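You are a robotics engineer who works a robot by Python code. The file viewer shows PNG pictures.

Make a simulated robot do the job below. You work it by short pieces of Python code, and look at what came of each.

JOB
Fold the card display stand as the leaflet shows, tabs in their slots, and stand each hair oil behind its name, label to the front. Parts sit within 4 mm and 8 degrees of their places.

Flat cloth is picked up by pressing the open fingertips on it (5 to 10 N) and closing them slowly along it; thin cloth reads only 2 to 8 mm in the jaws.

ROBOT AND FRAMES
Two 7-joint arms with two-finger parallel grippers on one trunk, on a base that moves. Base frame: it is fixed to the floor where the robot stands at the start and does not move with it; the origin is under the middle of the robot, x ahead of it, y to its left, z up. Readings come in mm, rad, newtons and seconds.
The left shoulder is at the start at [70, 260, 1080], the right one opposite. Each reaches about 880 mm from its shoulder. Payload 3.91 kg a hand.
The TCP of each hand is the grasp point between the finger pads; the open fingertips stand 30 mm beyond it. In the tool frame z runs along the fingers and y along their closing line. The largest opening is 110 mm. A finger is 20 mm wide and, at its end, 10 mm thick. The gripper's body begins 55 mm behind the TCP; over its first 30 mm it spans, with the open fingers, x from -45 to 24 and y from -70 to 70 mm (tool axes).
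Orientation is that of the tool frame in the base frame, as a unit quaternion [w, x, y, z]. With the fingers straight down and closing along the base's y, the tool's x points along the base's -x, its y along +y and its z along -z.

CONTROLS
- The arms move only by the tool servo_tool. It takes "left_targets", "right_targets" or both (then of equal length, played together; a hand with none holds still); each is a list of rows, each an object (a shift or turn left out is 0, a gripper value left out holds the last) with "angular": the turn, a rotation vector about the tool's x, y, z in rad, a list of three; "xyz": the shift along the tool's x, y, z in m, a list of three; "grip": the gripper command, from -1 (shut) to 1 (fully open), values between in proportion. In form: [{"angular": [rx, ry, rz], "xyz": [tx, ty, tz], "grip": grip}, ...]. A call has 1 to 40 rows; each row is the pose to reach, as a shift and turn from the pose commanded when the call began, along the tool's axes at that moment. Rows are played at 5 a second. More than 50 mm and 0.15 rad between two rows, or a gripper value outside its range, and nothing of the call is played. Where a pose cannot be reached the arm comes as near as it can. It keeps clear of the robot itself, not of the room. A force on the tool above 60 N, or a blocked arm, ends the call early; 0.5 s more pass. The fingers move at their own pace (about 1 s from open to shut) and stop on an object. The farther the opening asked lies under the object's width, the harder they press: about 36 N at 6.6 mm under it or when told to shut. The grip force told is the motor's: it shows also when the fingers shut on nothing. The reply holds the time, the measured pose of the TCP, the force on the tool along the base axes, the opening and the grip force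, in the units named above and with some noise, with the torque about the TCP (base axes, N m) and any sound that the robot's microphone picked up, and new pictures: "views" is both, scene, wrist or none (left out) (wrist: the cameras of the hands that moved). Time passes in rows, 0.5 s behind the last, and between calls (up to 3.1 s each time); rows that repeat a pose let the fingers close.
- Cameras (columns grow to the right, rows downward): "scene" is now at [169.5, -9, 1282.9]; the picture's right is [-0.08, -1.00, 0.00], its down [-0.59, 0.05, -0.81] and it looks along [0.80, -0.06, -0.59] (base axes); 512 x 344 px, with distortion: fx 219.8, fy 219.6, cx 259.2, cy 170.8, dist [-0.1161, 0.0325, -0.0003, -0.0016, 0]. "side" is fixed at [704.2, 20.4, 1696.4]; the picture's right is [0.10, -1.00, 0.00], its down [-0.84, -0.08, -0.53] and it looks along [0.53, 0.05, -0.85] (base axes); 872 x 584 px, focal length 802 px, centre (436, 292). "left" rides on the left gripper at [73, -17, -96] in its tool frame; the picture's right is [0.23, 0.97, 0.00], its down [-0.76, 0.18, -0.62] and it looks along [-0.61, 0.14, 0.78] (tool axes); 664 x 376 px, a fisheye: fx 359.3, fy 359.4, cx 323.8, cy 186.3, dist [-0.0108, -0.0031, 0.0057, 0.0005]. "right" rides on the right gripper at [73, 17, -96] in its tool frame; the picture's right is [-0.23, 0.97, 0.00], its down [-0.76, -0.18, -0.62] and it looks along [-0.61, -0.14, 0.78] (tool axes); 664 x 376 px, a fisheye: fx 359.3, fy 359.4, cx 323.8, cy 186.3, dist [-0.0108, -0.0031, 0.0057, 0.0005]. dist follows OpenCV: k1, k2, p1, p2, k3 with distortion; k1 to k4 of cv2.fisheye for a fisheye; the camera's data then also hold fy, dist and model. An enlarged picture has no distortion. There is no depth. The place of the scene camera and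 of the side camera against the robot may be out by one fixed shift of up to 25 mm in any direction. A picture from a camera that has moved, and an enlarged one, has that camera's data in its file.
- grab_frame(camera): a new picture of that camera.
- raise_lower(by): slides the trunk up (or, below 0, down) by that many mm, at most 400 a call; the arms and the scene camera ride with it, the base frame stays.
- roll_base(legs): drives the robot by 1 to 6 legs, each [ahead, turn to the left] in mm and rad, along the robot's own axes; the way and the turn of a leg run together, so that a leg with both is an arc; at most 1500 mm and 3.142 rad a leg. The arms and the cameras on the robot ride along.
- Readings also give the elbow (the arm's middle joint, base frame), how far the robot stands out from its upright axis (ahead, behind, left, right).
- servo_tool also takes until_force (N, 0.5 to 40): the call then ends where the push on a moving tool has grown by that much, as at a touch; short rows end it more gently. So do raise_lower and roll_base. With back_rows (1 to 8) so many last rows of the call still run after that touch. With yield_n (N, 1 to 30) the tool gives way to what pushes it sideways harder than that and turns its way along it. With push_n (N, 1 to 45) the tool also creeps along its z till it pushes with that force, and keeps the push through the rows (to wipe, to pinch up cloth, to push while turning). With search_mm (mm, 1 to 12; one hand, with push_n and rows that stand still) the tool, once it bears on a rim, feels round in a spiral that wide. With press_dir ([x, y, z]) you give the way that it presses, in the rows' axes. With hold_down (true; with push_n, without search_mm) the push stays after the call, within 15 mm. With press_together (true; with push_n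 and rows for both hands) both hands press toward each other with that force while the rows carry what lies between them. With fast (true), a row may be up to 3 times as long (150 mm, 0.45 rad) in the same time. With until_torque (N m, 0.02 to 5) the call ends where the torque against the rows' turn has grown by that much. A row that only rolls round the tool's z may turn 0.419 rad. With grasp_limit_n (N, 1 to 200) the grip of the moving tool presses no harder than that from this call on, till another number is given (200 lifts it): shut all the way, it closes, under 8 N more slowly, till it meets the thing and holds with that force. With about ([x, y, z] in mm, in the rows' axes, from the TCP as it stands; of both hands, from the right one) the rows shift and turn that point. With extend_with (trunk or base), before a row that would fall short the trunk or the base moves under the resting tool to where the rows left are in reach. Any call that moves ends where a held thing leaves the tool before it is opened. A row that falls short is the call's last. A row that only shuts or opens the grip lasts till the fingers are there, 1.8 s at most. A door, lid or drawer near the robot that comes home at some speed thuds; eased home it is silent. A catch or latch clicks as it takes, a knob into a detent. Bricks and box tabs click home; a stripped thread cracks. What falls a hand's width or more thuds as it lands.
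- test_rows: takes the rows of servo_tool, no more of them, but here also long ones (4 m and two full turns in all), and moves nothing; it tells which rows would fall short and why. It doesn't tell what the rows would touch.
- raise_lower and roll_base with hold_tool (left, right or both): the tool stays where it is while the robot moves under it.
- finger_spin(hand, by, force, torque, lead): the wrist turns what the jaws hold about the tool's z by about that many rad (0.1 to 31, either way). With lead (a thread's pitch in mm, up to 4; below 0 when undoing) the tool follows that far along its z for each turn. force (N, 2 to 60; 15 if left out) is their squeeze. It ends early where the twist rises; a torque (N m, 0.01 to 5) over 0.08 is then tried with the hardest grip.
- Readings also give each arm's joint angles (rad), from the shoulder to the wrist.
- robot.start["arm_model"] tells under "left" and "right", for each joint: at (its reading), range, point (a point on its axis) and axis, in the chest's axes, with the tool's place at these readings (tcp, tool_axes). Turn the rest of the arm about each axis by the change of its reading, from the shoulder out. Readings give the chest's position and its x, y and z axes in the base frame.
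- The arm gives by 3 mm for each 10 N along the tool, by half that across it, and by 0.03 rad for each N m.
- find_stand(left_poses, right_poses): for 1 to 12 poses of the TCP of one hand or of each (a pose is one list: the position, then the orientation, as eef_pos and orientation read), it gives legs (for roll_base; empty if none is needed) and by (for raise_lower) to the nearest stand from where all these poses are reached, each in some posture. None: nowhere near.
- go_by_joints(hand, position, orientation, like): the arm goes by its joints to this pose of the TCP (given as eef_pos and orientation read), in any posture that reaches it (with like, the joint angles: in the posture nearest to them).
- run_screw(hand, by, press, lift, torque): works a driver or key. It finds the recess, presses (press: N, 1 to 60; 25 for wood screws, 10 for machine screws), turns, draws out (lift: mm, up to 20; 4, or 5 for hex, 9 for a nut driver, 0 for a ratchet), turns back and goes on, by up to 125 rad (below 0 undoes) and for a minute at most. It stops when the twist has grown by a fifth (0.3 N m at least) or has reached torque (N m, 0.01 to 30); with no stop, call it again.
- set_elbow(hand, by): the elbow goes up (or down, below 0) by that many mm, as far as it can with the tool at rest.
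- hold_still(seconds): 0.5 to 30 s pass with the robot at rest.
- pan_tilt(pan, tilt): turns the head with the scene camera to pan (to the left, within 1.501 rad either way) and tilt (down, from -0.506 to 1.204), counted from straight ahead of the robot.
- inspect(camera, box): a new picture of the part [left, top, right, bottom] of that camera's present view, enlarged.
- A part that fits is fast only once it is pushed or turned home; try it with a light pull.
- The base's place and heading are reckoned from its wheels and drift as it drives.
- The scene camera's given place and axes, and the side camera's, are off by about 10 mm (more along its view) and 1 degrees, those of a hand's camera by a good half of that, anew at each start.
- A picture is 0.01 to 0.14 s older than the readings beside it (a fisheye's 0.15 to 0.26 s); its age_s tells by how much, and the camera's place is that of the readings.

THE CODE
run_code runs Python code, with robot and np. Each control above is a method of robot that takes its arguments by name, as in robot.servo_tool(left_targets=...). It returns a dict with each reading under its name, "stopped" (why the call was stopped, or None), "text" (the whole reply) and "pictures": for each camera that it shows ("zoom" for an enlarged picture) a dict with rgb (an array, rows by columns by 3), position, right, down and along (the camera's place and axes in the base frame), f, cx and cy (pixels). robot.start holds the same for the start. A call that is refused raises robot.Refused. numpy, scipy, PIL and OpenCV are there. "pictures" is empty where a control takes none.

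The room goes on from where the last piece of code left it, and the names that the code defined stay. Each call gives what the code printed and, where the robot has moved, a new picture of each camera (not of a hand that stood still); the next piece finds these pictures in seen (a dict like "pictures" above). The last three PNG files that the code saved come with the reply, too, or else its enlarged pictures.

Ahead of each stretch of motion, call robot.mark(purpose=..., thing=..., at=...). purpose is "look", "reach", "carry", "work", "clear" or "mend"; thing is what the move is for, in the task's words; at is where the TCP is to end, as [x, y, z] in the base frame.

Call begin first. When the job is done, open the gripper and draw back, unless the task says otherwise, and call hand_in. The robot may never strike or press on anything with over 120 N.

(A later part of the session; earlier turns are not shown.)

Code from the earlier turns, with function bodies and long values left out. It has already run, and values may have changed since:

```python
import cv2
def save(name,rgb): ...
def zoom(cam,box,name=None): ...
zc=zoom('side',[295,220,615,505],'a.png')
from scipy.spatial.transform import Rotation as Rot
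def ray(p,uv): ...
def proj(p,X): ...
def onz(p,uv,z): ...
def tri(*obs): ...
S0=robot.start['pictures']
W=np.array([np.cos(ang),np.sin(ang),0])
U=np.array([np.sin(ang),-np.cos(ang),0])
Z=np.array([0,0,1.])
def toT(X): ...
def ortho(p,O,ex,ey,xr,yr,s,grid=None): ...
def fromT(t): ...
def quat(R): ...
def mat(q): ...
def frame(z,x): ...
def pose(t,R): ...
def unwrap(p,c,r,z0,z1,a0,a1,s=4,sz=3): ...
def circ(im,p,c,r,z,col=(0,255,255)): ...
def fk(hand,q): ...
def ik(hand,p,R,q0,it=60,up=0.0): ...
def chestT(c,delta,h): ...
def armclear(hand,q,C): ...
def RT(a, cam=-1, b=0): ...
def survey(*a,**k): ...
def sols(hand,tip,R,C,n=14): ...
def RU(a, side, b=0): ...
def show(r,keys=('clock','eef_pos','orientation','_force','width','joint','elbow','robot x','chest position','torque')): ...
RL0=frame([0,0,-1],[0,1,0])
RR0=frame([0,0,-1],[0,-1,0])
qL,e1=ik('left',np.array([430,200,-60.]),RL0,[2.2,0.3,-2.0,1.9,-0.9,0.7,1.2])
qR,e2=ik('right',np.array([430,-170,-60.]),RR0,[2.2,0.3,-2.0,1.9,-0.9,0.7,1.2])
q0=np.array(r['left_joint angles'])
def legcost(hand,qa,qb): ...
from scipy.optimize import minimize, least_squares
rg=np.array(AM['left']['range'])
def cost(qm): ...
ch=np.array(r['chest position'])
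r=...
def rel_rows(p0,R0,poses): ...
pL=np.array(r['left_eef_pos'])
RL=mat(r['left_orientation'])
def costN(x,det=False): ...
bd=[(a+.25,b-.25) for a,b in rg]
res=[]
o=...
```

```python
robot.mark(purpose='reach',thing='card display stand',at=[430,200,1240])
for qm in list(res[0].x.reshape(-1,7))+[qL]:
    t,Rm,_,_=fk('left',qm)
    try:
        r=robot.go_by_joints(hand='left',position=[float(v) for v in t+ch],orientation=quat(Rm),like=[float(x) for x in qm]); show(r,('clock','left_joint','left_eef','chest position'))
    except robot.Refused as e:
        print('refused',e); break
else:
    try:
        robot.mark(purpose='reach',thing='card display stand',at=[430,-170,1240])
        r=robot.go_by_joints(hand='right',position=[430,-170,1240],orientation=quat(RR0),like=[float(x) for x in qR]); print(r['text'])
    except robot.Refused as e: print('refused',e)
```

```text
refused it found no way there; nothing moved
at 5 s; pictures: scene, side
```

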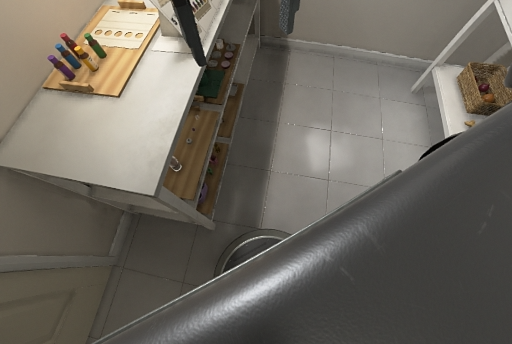

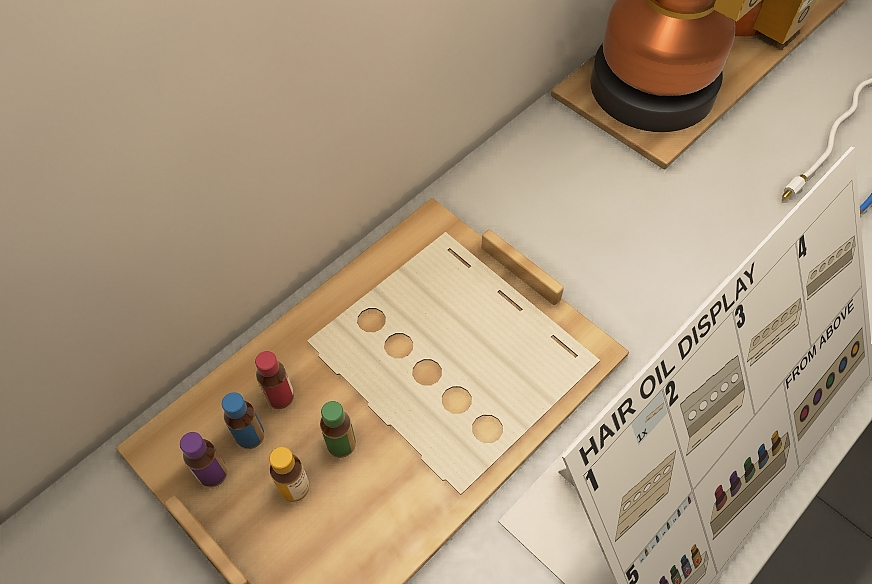

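```python
try:
    robot.mark(purpose='reach',thing='card display stand',at=[430,-170,1240])
    r=robot.go_by_joints(hand='right',position=[430,-170,1240],orientation=quat(RR0),like=[float(x) for x in qR]); print(r['text'])
except robot.Refused as e: print('refused R',e)
try:
    robot.mark(purpose='reach',thing='card display stand',at=[430,200,1240])
    r=robot.go_by_joints(hand='left',position=[430,200,1240],orientation=quat(RL0)); print(r['text'])
except robot.Refused as e: print('refused L',e)
```

```text
clock: 9.8
left_eef_pos: [359.9, 529.8, 1365.7]
left_orientation: [0.0, 0.001, 1.0, 0.0]
left_force: [1.0, -0.6, 0.0]
left_wrist_torque: [-0.02, 0.01, -0.02]
left_width: 110.1
left_finger_force: 0.0
left_joint angles: [2.901, 0.056, 2.208, 1.826, 0.361, 1.101, 2.541]
left_elbow: [176.4, 304.7, 1661.7]
right_eef_pos: [430.3, -170.0, 1241.3]
right_orientation: [-0.001, 0.707, -0.707, 0.0]
right_force: [-0.5, -1.2, -0.1]
right_wrist_torque: [0.0, 0.04, -0.01]
right_width: 109.8
right_finger_force: 0.0
right_joint angles: [2.414, 0.421, -2.016, 2.103, -1.115, 0.618, 1.653]
right_elbow: [319.1, -390.1, 1558.4]
trunk travel left (down, up): [-810.0, 130.0]
robot x, y, heading: [0.4, 0.7, 0.0]
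stands out: [500.0, 284.0, 600.0, 462.0]
chest position: [-0.4, 0.1, 1300.1]
chest axes: [[1.0, 0.0, -0.0001], [0.0, 1.0, -0.0001], [0.0001, 0.0001, 1.0]]
head pan, tilt: [-0.497, 1.199]
clock: 18.0
left_eef_pos: [430.0, 199.9, 1241.0]
left_orientation: [0.003, 0.707, 0.707, -0.002]
left_force: [0.2, -0.1, -0.8]
left_wrist_torque: [-0.03, 0.01, 0.04]
left_width: 110.1
left_finger_force: 0.0
left_joint angles: [2.389, 0.508, -1.986, 2.121, -1.201, 0.607, 1.578]
left_elbow: [313.5, 418.3, 1542.2]
right_eef_pos: [430.3, -170.4, 1241.3]
right_orientation: [-0.001, 0.707, -0.707, 0.0]
right_force: [0.5, 0.3, 0.6]
right_wrist_torque: [0.03, 0.0, 0.0]
right_width: 109.8
right_finger_force: 0.2
right_joint angles: [2.412, 0.421, -2.018, 2.103, -1.115, 0.616, 1.653]
right_elbow: [319.1, -390.1, 1558.4]
trunk travel left (down, up): [-810.0, 130.0]
robot x, y, heading: [0.4, 0.7, 0.0]
stands out: [500.0, 284.0, 493.0, 462.0]
chest position: [-1.1, 0.8, 1300.0]
chest axes: [[1.0, 0.0, 0.0], [0.0, 1.0, 0.0002], [0.0, -0.0002, 1.0]]
head pan, tilt: [-0.497, 1.199]
at 18 s; pictures: scene, right, left, side
```

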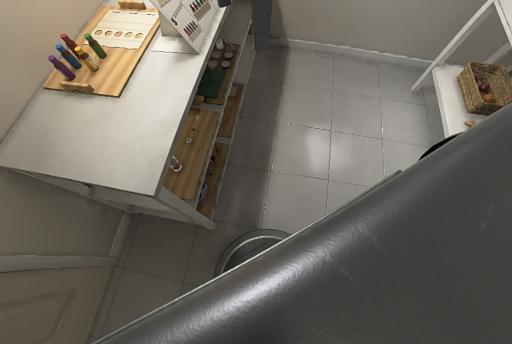

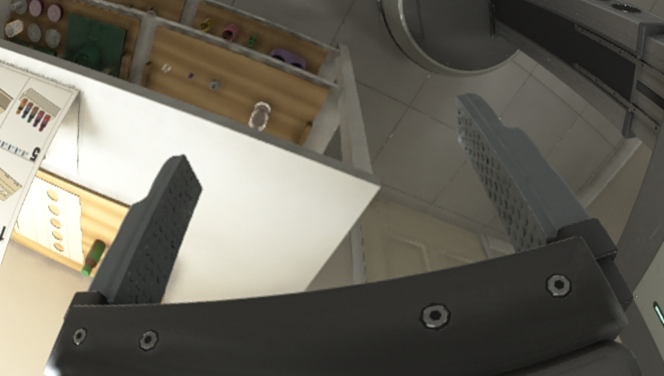

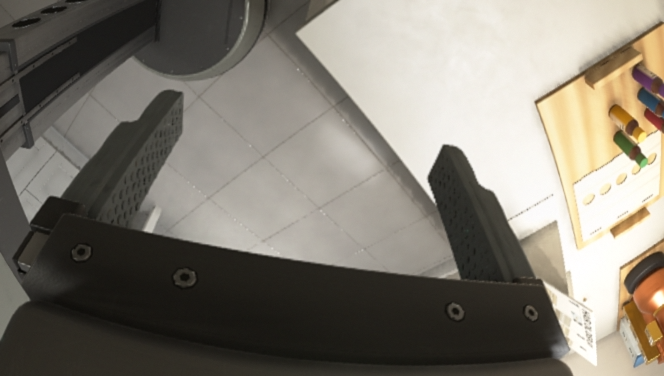

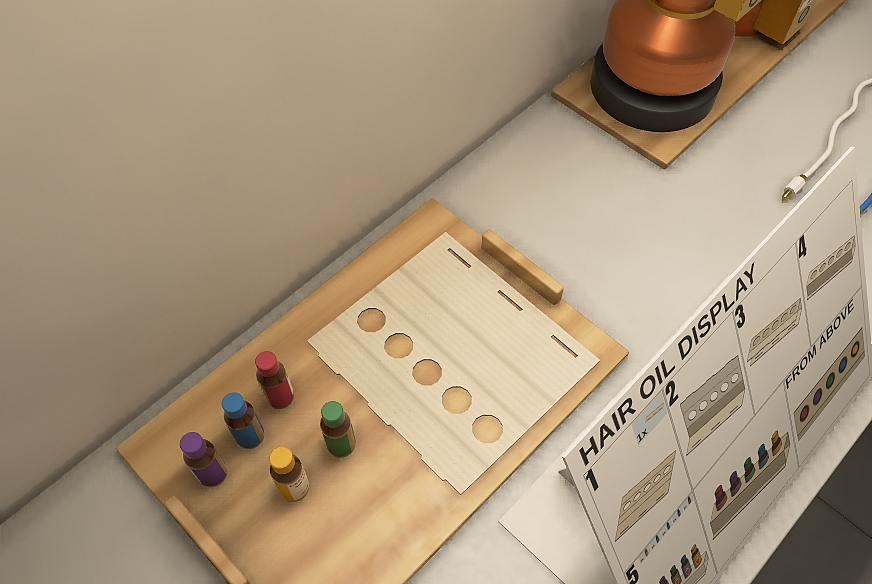

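```python
S1=dict(seen)
X,e=tri((S1['right'],(381,185)),(S1['left'],(296,34)));print('table corner',toT(X),e)
print('leg',toT(onz(S1['right'],(343,46),0)))
robot.mark(purpose='reach',thing='card display stand',at=[float(v) for v in fromT((1050,520,1240))])
r=robot.roll_base(legs=[[150,-0.76],[700,0],[100,1.673]]); show(r,('clock','robot x','eef_pos','chest'))
r=robot.pan_tilt(pan=0.15,tilt=0.85)
print(toT(r['chest position']))
```

```text
table corner [210.962 372.932 862.394] [0.61653321680797, 0.6165332168080094]
leg [228.958 398.257   0.   ]
stopped: None
  clock 28.1
  left_eef_pos [831.8, -79.4, 1240.9]
  right_eef_pos [1129.2, -296.6, 1239.7]
  robot x, y, heading [738.3, -542.9, 0.941]
  chest position [738.5, -544.2, 1300.6]
  chest axes [[0.5922, 0.8058, 0.0002], [-0.8058, 0.5922, 0.0004], [0.0002, -0.0004, 1.0]]
[ 913.063   68.203 1301.   ]
at 30 s; pictures: scene, right, left, side
```

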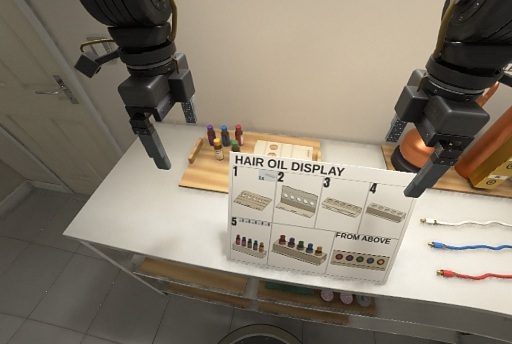

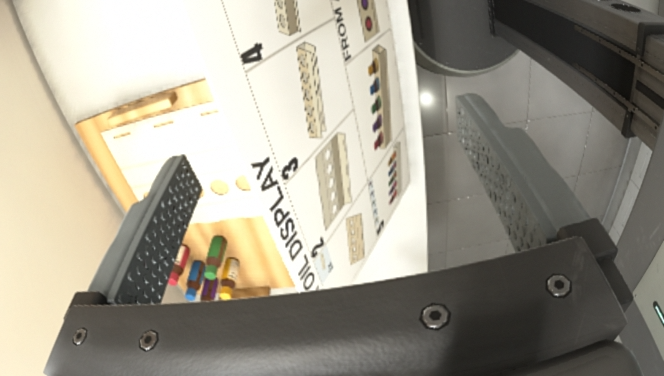

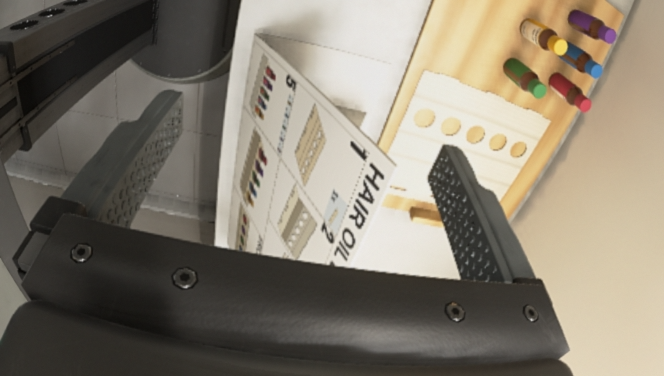

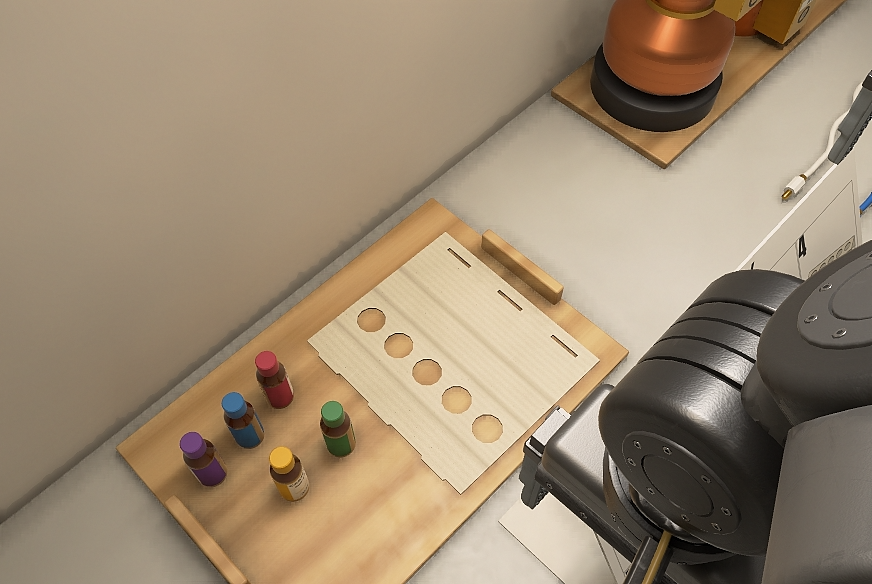

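```python
S2=dict(seen)
ts=[zoom('scene',b) for b in ([228,165,322,225],[316,168,410,230],[224,218,300,270],[268,220,334,280],[322,225,400,285])]
zbase=zoom('scene',[190,262,312,344])
save('a.png',np.vstack([np.hstack([ts[0]['rgb'],ts[1]['rgb']]),np.hstack([ts[2]['rgb'],ts[3]['rgb']]),np.hstack([ts[4]['rgb'],zbase['rgb']])]))
print({k:v for k,v in S2['side'].items() if k!='rgb'})
for uv in [(63,234),(250,277),(500,318)]: print('edge',toT(onz(S2['scene'],uv,863)))
print('leg',toT(onz(S2['scene'],(137,288),0)))
print('left cam holes',toT(onz(S2['left'],(425,118),875)),toT(onz(S2['left'],(518,149),875)))
print('left cam edge',toT(onz(S2['left'],(226,100),863)),'right cam edge',toT(onz(S2['right'],(420,100),863)))
zh=zoom('scene',[60,0,220,180],'b.png')
```

```text
{'position': array([ 704. ,   20.3, 1696.4]), 'right': array([ 0.098, -0.995,  0.   ]), 'down': array([-0.843, -0.083, -0.532]), 'along': array([ 0.529,  0.052, -0.847]), 'f': 802.3, 'cx': 436.0, 'cy': 292.0, 'age_s': 0.127}
edge [216.794 346.989 863.   ]
edge [825.698 374.845 863.   ]
edge [1467.039  403.1    863.   ]
leg [ 61.269 344.229   0.   ]
left cam holes [793.281 673.334 875.   ] [786.764 857.012 875.   ]
left cam edge [858.395 386.803 863.   ] right cam edge [888.923 393.423 863.   ]
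at 30 s; pictures: a.png, b.png
```

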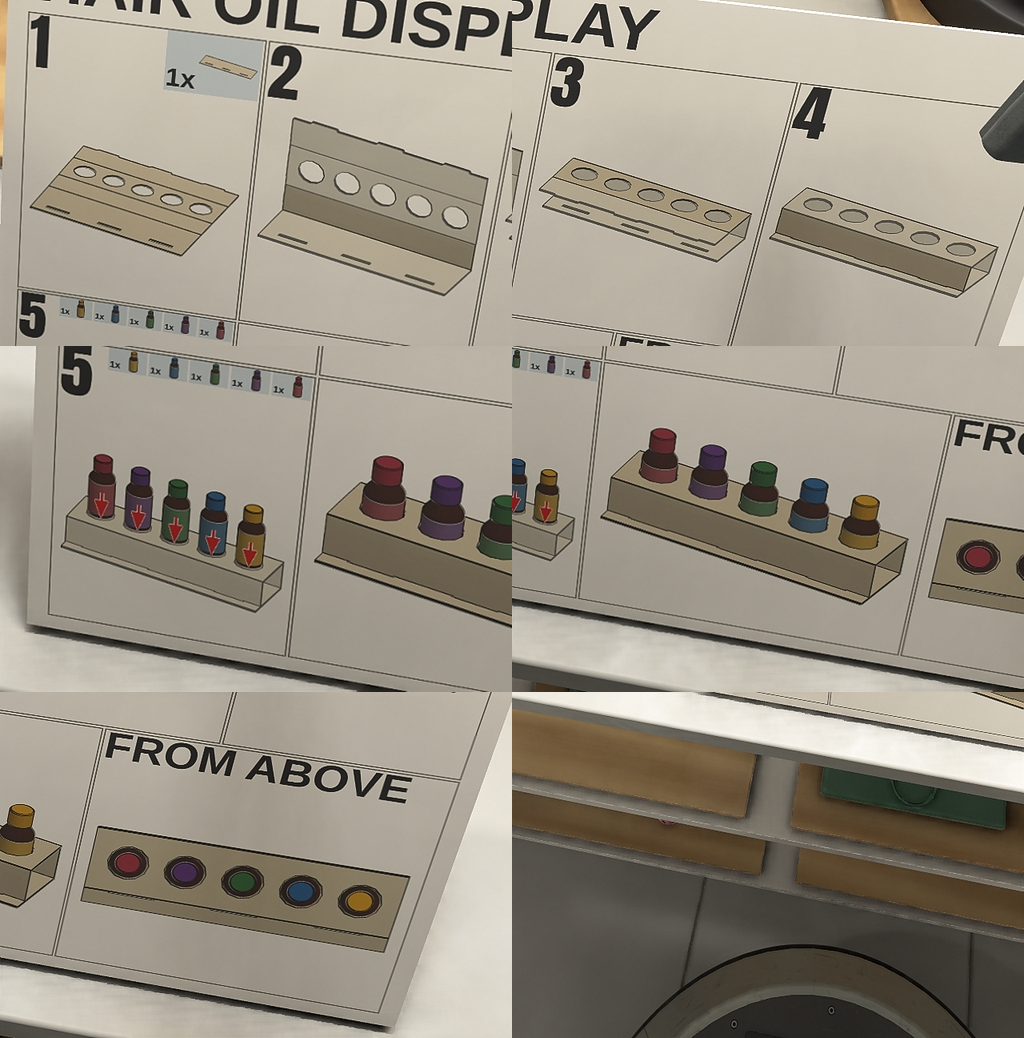

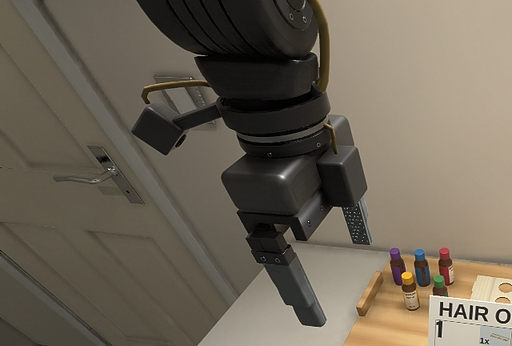

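```python
for z in (30,100,200,300): print(z,'base',toT(onz(zbase,(291,253),z)),'shelf',toT(onz(zbase,(291,215),z)))
for uc,wc,de,h in [(912,68,-4.6,1300),(912,90,-4.6,1300),(912,90,0,1300),(912,90,0,1250)]:
    C=chestT((uc,wc),de,h); print(uc,wc,de,h)
    for tip,a in [((940,700,880),-15),((915,700,885),-25)]: print(' R',tip,a,survey('right',tip,RU(a,1),C,n=20))
    for tip,a in [((710,700,875),0),((880,705,945),65),((890,705,905),20),((890,705,905),0)]: print(' L',tip,a,survey('left',tip,RU(a,-1),C,n=20))
```

```text
30 base [863.426 342.326  30.   ] shelf [853.36  386.845  30.   ]
100 base [864.51  336.479 100.   ] shelf [854.93  378.847 100.   ]
200 base [866.058 328.125 200.   ] shelf [857.173 367.421 200.   ]
300 base [867.606 319.772 300.   ] shelf [859.416 355.996 300.   ]
912 68 -4.6 1300
 R (940, 700, 880) -15 n 18 best 92 worst 6 cam 137 q [ 1.64  0.08 -2.41  1.16 -0.53  0.43  1.39] el [1144.  537. 1302.]
 R (915, 700, 885) -25 n 16 best 85 worst 31 cam 134 q [ 1.62  0.13 -2.42  1.18 -0.33  0.43  1.43] el [1163.  538. 1295.]
 L (710, 700, 875) 0 n 20 best 93 worst 86 cam 205 q [ 1.34  0.06 -1.53  0.58 -1.4  -0.15  0.43] el [ 627.  487. 1216.]
 L (880, 705, 945) 65 n 19 best 123 worst 73 cam 152 q [ 1.35  0.23 -2.16  0.91  0.2   0.84  1.36] el [ 557.  472. 1202.]
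 L (890, 705, 905) 20 n 18 best 86 worst 12 cam 152 q [ 1.52 -0.11 -2.12  0.79 -0.81  0.53  1.04] el [ 683.  493. 1265.]
 L (890, 705, 905) 0 none
912 90 -4.6 1300
 R (940, 700, 880) -15 n 19 best 102 worst 36 cam 137 q [ 1.62  0.14 -2.3   1.26 -0.62  0.32  1.35] el [1163.  560. 1299.]
 R (915, 700, 885) -25 n 16 best 94 worst 24 cam 134 q [ 1.6   0.19 -2.29  1.29 -0.44  0.33  1.36] el [1184.  560. 1291.]
 L (710, 700, 875) 0 n 18 best 108 worst 98 cam 205 q [ 1.34  0.15 -1.56  0.85 -1.4  -0.16  0.6 ] el [ 591.  504. 1214.]
 L (880, 705, 945) 65 n 16 best 131 worst 129 cam 152 q [ 1.37  0.29 -2.14  1.06  0.15  0.75  1.3 ] el [ 536.  490. 1210.]
 L (890, 705, 905) 20 n 15 best 97 worst 54 cam 152 q [ 1.59 -0.06 -2.24  1.03 -0.64  0.49  1.24] el [ 663.  518. 1290.]
 L (890, 705, 905) 0 n 17 best 94 worst 91 cam 156 q [ 1.6  -0.36 -2.46  0.75 -0.88  0.64  1.25] el [ 770.  498. 1288.]
912 90 0 1300
 R (940, 700, 880) -15 n 16 best 92 worst 49 cam 137 q [ 1.64 -0.02 -2.41  1.15 -0.52  0.43  1.4 ] el [1145.  538. 1302.]
 R (915, 700, 885) -25 n 19 best 85 worst 6 cam 134 q [ 1.59  0.06 -2.33  1.17 -0.42  0.41  1.37] el [1172.  539. 1287.]
 L (710, 700, 875) 0 n 20 best 118 worst 107 cam 205 q [ 1.36  0.3  -1.62  1.05 -1.37 -0.12  0.74] el [ 568.  522. 1221.]
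 L (880, 705, 945) 65 n 16 best 144 worst 137 cam 152 q [ 0.98  0.33 -0.89  0.94 -1.17  0.36  0.33] el [ 553.  474. 1112.]
 L (890, 705, 905) 20 n 19 best 106 worst 70 cam 152 q [ 1.63  0.07 -2.26  1.18 -0.59  0.41  1.31] el [ 650.  540. 1302.]
 L (890, 705, 905) 0 n 18 best 107 worst 96 cam 156 q [ 1.53 -0.18 -2.06  0.79 -1.19  0.31  1.03] el [ 746.  527. 1272.]
912 90 0 1250
 R (940, 700, 880) -15 n 19 best 89 worst 36 cam 137 q [ 1.74  0.01 -2.39  1.24 -0.54  0.45  1.44] el [1154.  537. 1293.]
 R (915, 700, 885) -25 n 16 best 82 worst 10 cam 134 q [ 1.73  0.05 -2.41  1.28 -0.33  0.45  1.49] el [1172.  538. 1288.]
 L (710, 700, 875) 0 n 17 best 116 worst 104 cam 205 q [ 1.45  0.33 -1.61  1.15 -1.45 -0.07  0.81] el [ 559.  525. 1203.]
 L (880, 705, 945) 65 n 17 best 154 worst 144 cam 152 q [ 1.01  0.37 -0.86  1.1  -1.18  0.32  0.48] el [ 536.  477. 1076.]
 L (890, 705, 905) 20 n 16 best 101 worst 70 cam 152 q [ 1.78  0.06 -2.37  1.28 -0.47  0.48  1.45] el [ 652.  535. 1306.]
 L (890, 705, 905) 0 n 17 best 104 worst 86 cam 156 q [ 1.7  -0.16 -2.2   0.97 -1.08  0.46  1.21] el [ 738.  528. 1279.]
at 30 s; pictures: none, as the robot has not moved
```

```python
MT=np.stack([U,W,Z],1)   # table -> base
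from scipy.spatial.transform import Slerp
from scipy.interpolate import PchipInterpolator
last={}
def upd(r):
    last.update({k:v for k,v in r.items() if k!='pictures'}); return r
def cur(h): return MT.T@np.array(last[h+'_eef_pos']), MT.T@mat(last[h+'_orientation'])
def tipof(h):
    p,R=cur(h); return p+30*R[:,2]
def TP(tip,R,g=None): return (np.array(tip,float)-30*R[:,2],R,g)
def Cnow(): return MT.T@np.array(last['chest position']), MT.T@np.array(last['chest axes']).T
def plen(h,wps,v,om):
    P=[cur(h)]+[w[:2] for w in wps]
    return np.r_[0,np.cumsum([max(np.linalg.norm(b[0]-a[0])/v,Rot.from_matrix(a[1].T@b[1]).magnitude()/om,1e-3) for a,b in zip(P[:-1],P[1:])])]
def path(h,wps,n,v=30,om=0.1,ease=True):
    p0,R0=cur(h); s=plen(h,wps,v,om); s=s/s[-1]
    g=[last[h+'_width']]
    for w in wps: g.append(w[2] if len(w)>2 and w[2] is not None else g[-1])
    hasg=any(len(w)>2 and w[2] is not None for w in wps)
    pp=PchipInterpolator(s,np.array([p0]+[w[0] for w in wps])); sl=Slerp(s,Rot.from_matrix([R0]+[w[1] for w in wps]))
    k=np.ones(n)
    if ease and n>=6: k[0]=k[-1]=0.4;k[1]=k[-2]=0.8
    t=np.clip(np.cumsum(k)/k.sum(),0,1)
    return [(pp(x),sl(x).as_matrix(),np.interp(x,s,g) if hasg else None) for x in t]
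def status(r=None):
    if r is not None:
        print('stopped:',r['stopped'],'t',r['clock'])
        for l in r['text'].split('\n'):
            if not l.startswith(('left_','right_','clock','trunk','robot x','stands','chest','head')): print('  >>',l)
    for h in ('left','right'):
        p,R=cur(h); d,dc,P=armclear(h,last[h+'_joint angles'],Cnow())
        print(' ',h,'tip',np.round(p+30*R[:,2],1),'a %.1f b %.1f'%(np.degrees(np.arctan2(R[0,2],-R[2,2])),np.degrees(np.arcsin(R[1,2]))),'g',last[h+'_width'],last[h+'_finger_force'],'F',np.round(MT.T@np.array(last[h+'_force']),1),'T',np.round(MT.T@np.array(last[h+'_wrist_torque']),2),'clr %.0f'%d,'q',np.round(last[h+'_joint angles'],2))
def play(L=None,R=None,test=False,quiet=False,**kw):
    if L is not None: kw['left_targets']=rel_rows(*cur('left'),L)
    if R is not None: kw['right_targets']=rel_rows(*cur('right'),R)
    if test:
        t=robot.test_rows(**{k:v for k,v in kw.items() if k.endswith('targets')})['text']; print(t); return t
    r=upd(robot.servo_tool(**kw))
    if not quiet or r['stopped']: status(r)
    return r
def go(L=None,R=None,v=30,om=0.1,n=None,**kw):
    m=max(plen(h,w,v,om)[-1] for h,w in (('left',L),('right',R)) if w)
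    n=n or int(min(40,np.ceil(m)+(2 if m>3.5 else 0)))
    return play(path('left',L,n,v,om) if L else None,path('right',R,n,v,om) if R else None,**kw)
def mark(purpose,thing,pT): robot.mark(purpose=purpose,thing=thing,at=[float(v) for v in MT@np.array(pT,float)])
mark('reach','card display stand',(970,700,1130))
r=upd(robot.roll_base(legs=[[22,-0.04]])); status(r); print(Cnow())
Lw=[TP((690,680,1180),RU(0,-1),80),TP((690,710,1090),RU(0,-1),40)]
Rw=[TP((1040,690,1190),RU(-8,1),80),TP((1000,705,1080),RU(-15,1),50)]
go(Lw,Rw,test=True)
```

```text
stopped: None t 31.1
  left tip [ 696.8  514.6 1210.3] a -0.0 b 0.1 g 110.1 0.0 F [-0.7 -0.7  0.2] T [ 0.03 -0.01 -0.02] clr 247 q [ 2.39  0.5  -1.98  2.12 -1.21  0.61  1.58]
  right tip [1065.8  525.8 1209.7] a -0.1 b -0.0 g 109.8 0.1 F [ 0.2 -0.1  0.3] T [-0.03 -0.03  0.01] clr 241 q [ 2.41  0.42 -2.02  2.1  -1.12  0.62  1.65]
(array([ 912.134,   91.674, 1300.3  ]), array([[-0.037, -0.999,  0.   ],
       [ 0.999, -0.037, -0.   ],
       [ 0.   ,  0.   ,  1.   ]]))
every row is in reach
at 31 s; pictures: scene, right, left, side
```

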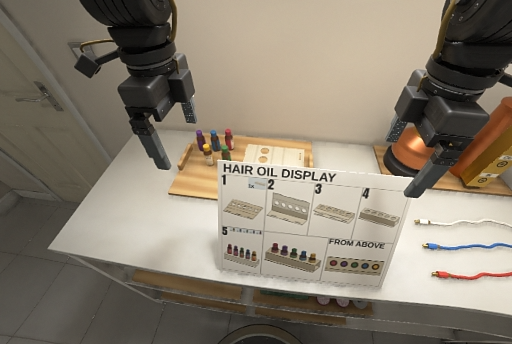

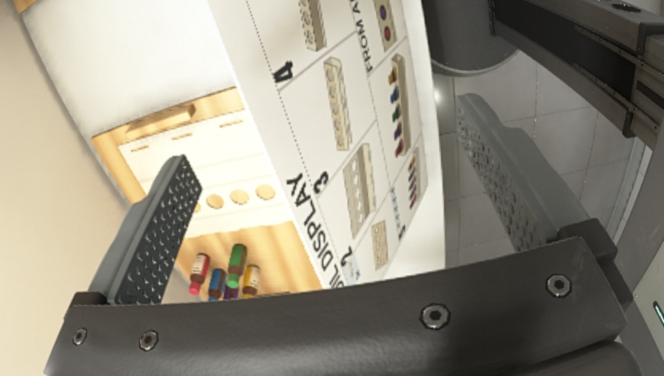

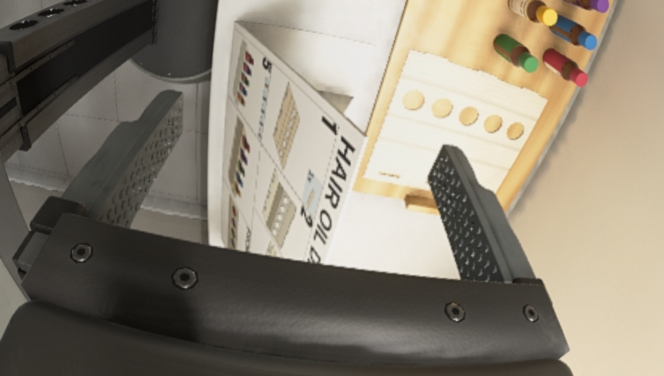

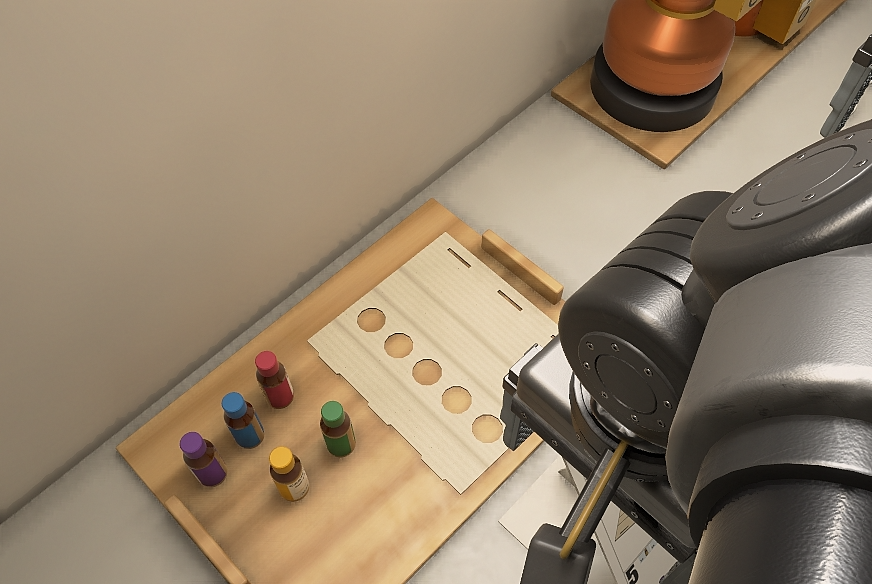

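```python
def PT(p):
    # picture in the table frame
    q=dict(p)
    for k in ('position','right','down','along'): q[k]=MT.T@np.array(p[k],float)
    return q
SN={}
def snap(name,cam,box=None,pic=None):
    if pic is None:
        rr=robot.inspect(camera=cam,box=[int(b) for b in box]) if box is not None else robot.grab_frame(camera=cam)
        pic=list(rr['pictures'].values())[0]
    q=PT(pic); q['cam']=cam; q['hands']={h:(cur(h),last[h+'_width']) for h in ('left','right')}
    SN[name]=q; return q
snap('L0','left',[340,0,640,200]); snap('R0','right',[60,90,330,310]); snap('S0r','side',[760,40,872,150]); snap('S0l','side',[450,370,590,470])
save('a.png',np.vstack([SN['L0']['rgb'],SN['R0']['rgb']])); save('b.png',np.hstack([SN['S0r']['rgb'][:,250:800],SN['S0l']['rgb'][:,200:750]]))
mark('reach','card display stand',Rw[-1][0])
r=go(Lw,Rw)
```

```text
stopped: None t 34.0
  >> left joints allow a turn about the tool's z of: [4.189, -2.094]
  >> right joints allow a turn about the tool's z of: [1.92, -4.538]
  left tip [ 689.8  709.1 1088.2] a 0.1 b -0.2 g 39.8 0.0 F [ 0.4  0.  -0.7] T [-0.02 -0.03 -0.01] clr 189 q [ 2.01  0.22 -2.25  1.29 -1.13  0.57  1.01]
  right tip [ 999.9  707.9 1080.7] a -14.8 b -0.1 g 50.1 0.0 F [0.2 0.6 0.6] T [ 0.02  0.01 -0.03] clr 174 q [ 1.97  0.27 -2.15  1.41 -0.89  0.54  1.29]
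at 34 s; pictures: scene, right, left, side, a.png, b.png
```

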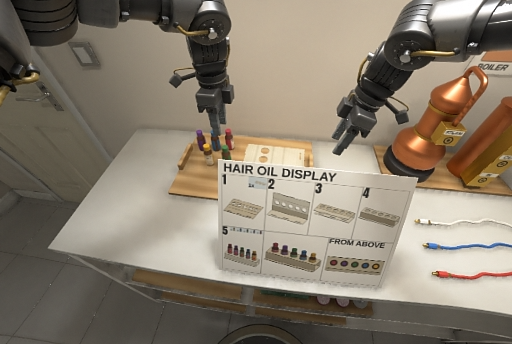

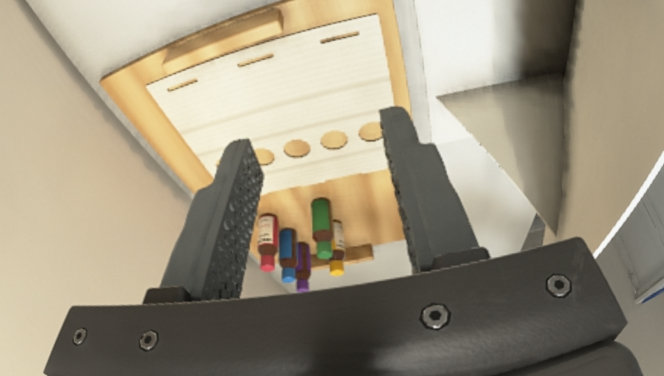

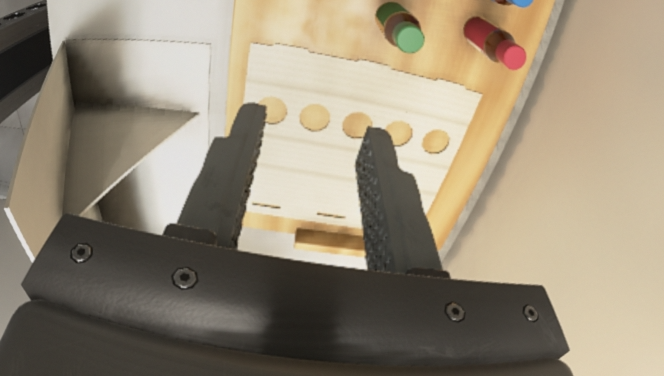

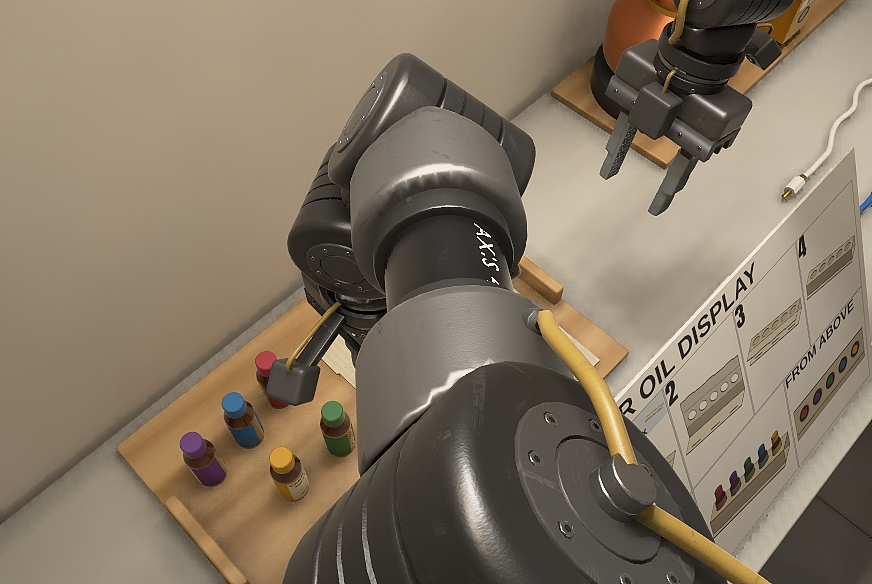

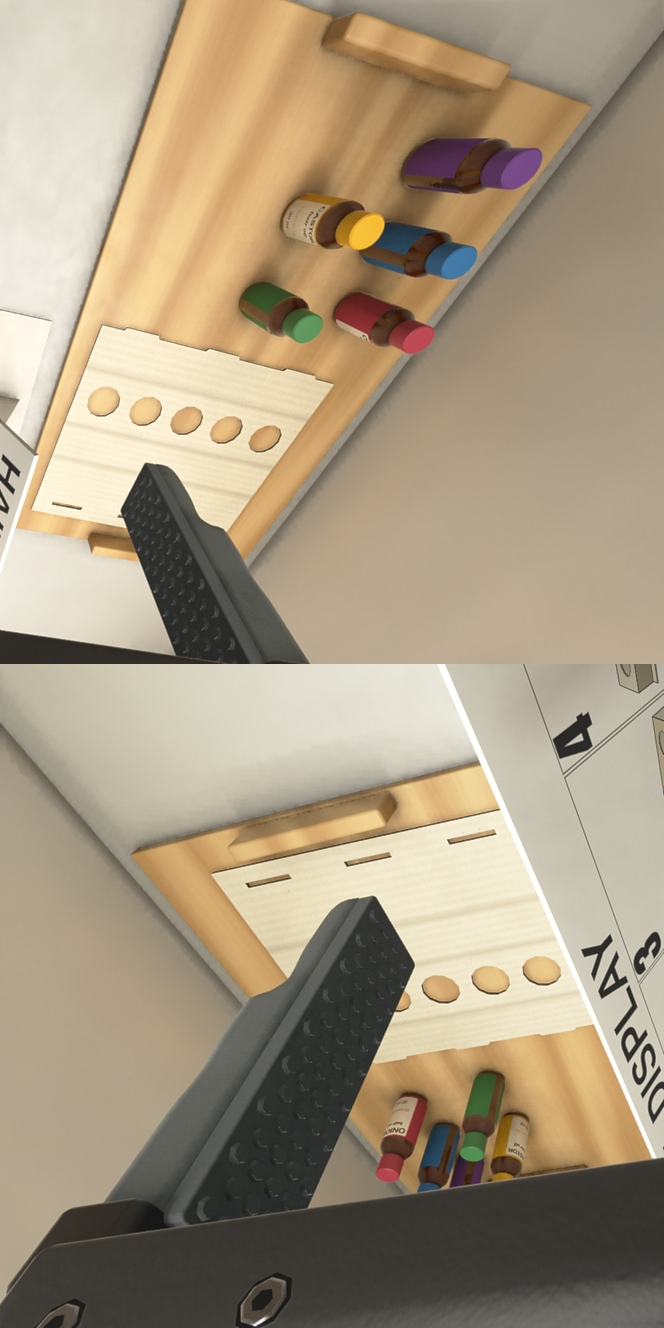

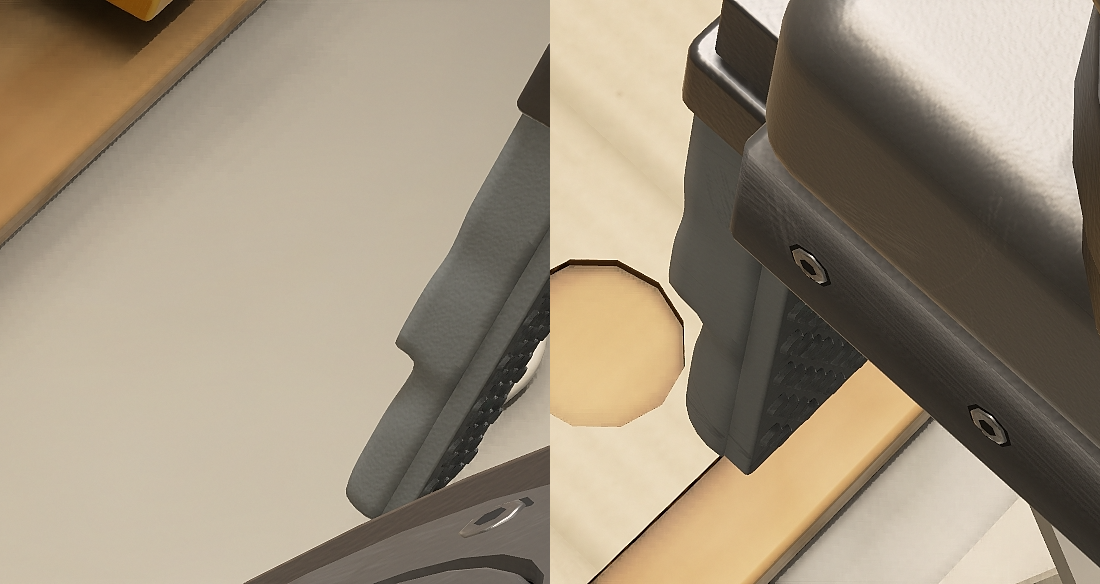

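```python
snap('L1','left',[200,20,520,240]); snap('R1','right',[130,0,430,210]); snap('S1r','side',[570,110,730,225])
from scipy.ndimage import map_coordinates
# card frame: x along u (0 at the hole row), y along w (0 at the middle hole), top face z=0
def card_edges(m):
    x0,x1,hl,pit,hr,tx,s0,s1,sp,sh=m
    E=[]
    def seg(a,b,n,k):
        for s in np.linspace(0,1,k+2)[1:-1]: E.append((*(np.array(a)*(1-s)+np.array(b)*s),*n))
    seg((x0,hl),(x1,hl),(0,1),14);seg((x0,-hl),(x1,-hl),(0,-1),14);seg((x1,-hl),(x1,hl),(1,0),16)
    for a,b in [(-125,-106),(-66,-20),(20,66),(106,125)]: seg((x0,a),(x0,b),(-1,0),3)
    for c in (-1,0,1):
        seg((tx,c*sp-15),(tx,c*sp+15),(-1,0),3)
        seg((s0,c*sp-sh),(s0,c*sp+sh),(1,0),3);seg((s1,c*sp-sh),(s1,c*sp+sh),(-1,0),3)
        seg((s0,c*sp-sh),(s1,c*sp-sh),(0,1),1);seg((s0,c*sp+sh),(s1,c*sp+sh),(0,-1),1)
    for i in range(-2,3):
        for a in np.radians(np.arange(15,360,30)): E.append((hr*np.cos(a),i*pit+hr*np.sin(a),-np.cos(a),-np.sin(a)))
    return np.array(E)
def place(E,cp):
    c,s=np.cos(cp[3]),np.sin(cp[3]); k=cp[4] if len(cp)>4 else 1
    P=np.stack([cp[0]+k*(c*E[:,0]-s*E[:,1]),cp[1]+k*(s*E[:,0]+c*E[:,1]),0*E[:,0]+cp[2]],1)
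    N=np.stack([c*E[:,2]-s*E[:,3],s*E[:,2]+c*E[:,3],0*E[:,0]],1)
    return P,N
def find_edges(p,P,N,rad=2.5,minb=135,drop=22):
    B=np.asarray(p['rgb'])[:,:,2].astype(float); ts=np.linspace(-rad,rad,61); idx=[];uvs=[]
    for i in range(len(P)):
        if (P[i]-p['position'])@p['along']<20: continue
        uv=proj(p,P[i]+ts[:,None]*N[i])
        if uv.min()<2 or uv[:,0].max()>B.shape[1]-3 or uv[:,1].max()>B.shape[0]-3: continue
        b=map_coordinates(B,[uv[:,1],uv[:,0]],order=1); b0=np.median(b[:8])
        if b0<minb: continue
        j=np.argmax(b<b0-drop)
        if j<4: continue
        lo=b[j:j+14].min(); th=(b0+lo)/2; j=np.argmax(b<th)
        if j<2: continue
        f=(b[j-1]-th)/(b[j-1]-b[j]); idx.append(i);uvs.append(uv[j-1]+f*(uv[j]-uv[j-1]))
    return np.array(idx,int),np.array(uvs)
def edge_res(p,P,N,idx,uvs):
    a=proj(p,P[idx]); t=proj(p,P[idx]+np.cross(N[idx],[0,0,1])*0.5)-a; t/=np.linalg.norm(t,axis=1)[:,None]
    d=uvs-a; return d[:,0]*t[:,1]-d[:,1]*t[:,0]
SC=PT(zc)
x=np.array([-72.5,153.5,126.7,47.7,16.4,-75.5,135.3,139.7,86.3,19,795,777,0.004])
for it in range(3):
    P,N=place(card_edges(x[:10]),[x[10],x[11],875,x[12]]); idx,uvs=find_edges(SC,P,N)
    o=least_squares(lambda x:edge_res(SC,*place(card_edges(x[:10]),[x[10],x[11],875,x[12]]),idx,uvs),x,loss='soft_l1',f_scale=0.3); x=o.x
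print(len(idx),x,o.fun.std()); CM=x[:10]; CE=card_edges(CM); cpS=[x[10],x[11],875,x[12]]
def dots(p,P,col=(255,0,0),im=None,rad=1):
    im=np.array(p['rgb']).copy() if im is None else im
    for uv in proj(p,P):
        if np.abs(uv).max()<5000: cv2.circle(im,(int(round(uv[0]*16)),int(round(uv[1]*16))),16*rad,col,-1,cv2.LINE_AA,4)
    return im
def padpts(p,h):
    (t,R),g=p['hands'][h]
    return np.array([t+R@np.array([sx*10,sy*g/2,30]) for sy in(-1,1) for sx in (1,-1)])
P,N=place(CE,cpS)
save('a.png',np.hstack([dots(SN[k],padpts(SN[k],SN[k]['cam']),(0,255,255),dots(SN[k],P)) for k in ('L1','R1')]))
save('b.png',dots(SN['S1r'],padpts(SN['S1r'],'right'),(0,255,255),rad=2))
```

```text
149 [-72.462 153.598 126.879  47.674  16.586 -75.492 135.203 139.765  86.263  19.181 795.062 777.163   0.006] 0.1303805365475965
at 34 s; pictures: a.png, b.png
```

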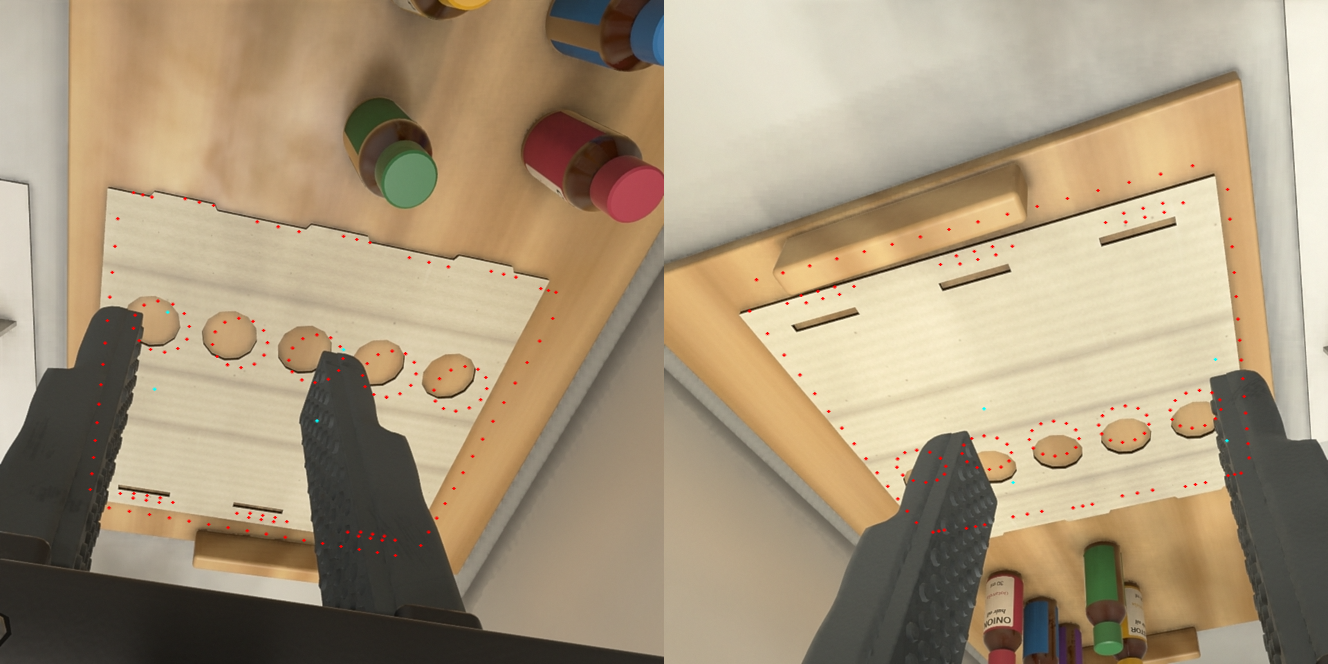

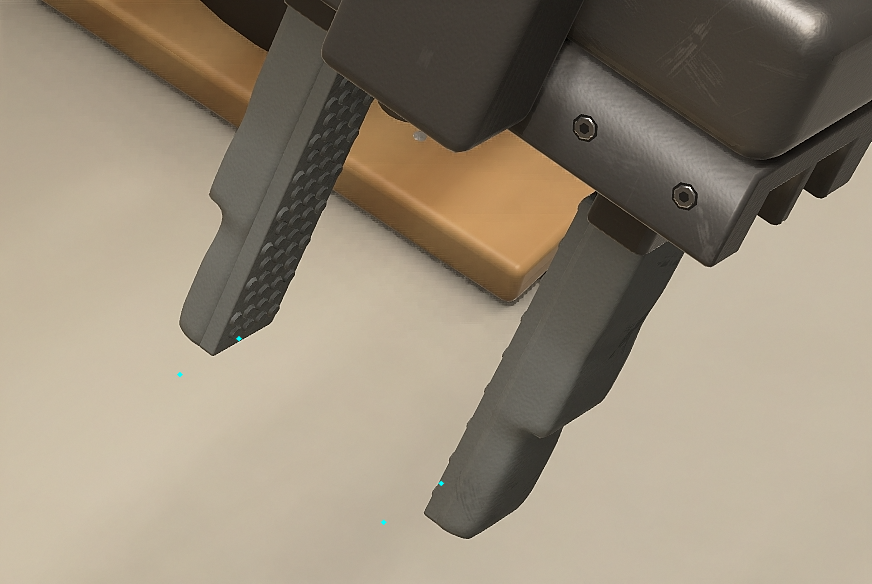

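```python
mark('reach','card display stand',(955,695,975))
r=go([TP((695,686,965),RU(0,-1))],[TP((945,692,945),RU(-18,1))],v=25)
snap('L2','left',[150,0,620,300]); snap('R2','right',[60,0,520,300]); 
uv=proj(PT(S0['side']),tipof('right'))[0]; snap('S2r','side',[uv[0]-70,uv[1]-55,uv[0]+80,uv[1]+45])
zz=snap('H2','scene',[180,0,512,220])
save('a.png',np.hstack([SN[k]['rgb'] for k in ('L2','R2')])); save('b.png',SN['S2r']['rgb']); save('c.png',zz['rgb'])
```

```text
stopped: None t 35.9
  >> left joints allow a turn about the tool's z of: [4.189, -2.094]
  >> right joints allow a turn about the tool's z of: [1.92, -4.538]
  left tip [695.8 685.8 964.5] a -0.1 b 0.2 g 39.8 0.0 F [ 0.2  0.6 -0.4] T [ 0.02 -0.02  0.  ] clr 122 q [ 1.78  0.28 -2.18  1.39 -1.06  0.29  1.09]
  right tip [945.1 692.  946.2] a -18.2 b 0.1 g 50.1 0.2 F [ 0.8 -0.1 -0.2] T [ 0.01 -0.    0.03] clr 124 q [ 1.7   0.19 -2.15  1.37 -0.73  0.32  1.33]
at 36 s; pictures: scene, right, left, side, a.png, b.png, c.png
```

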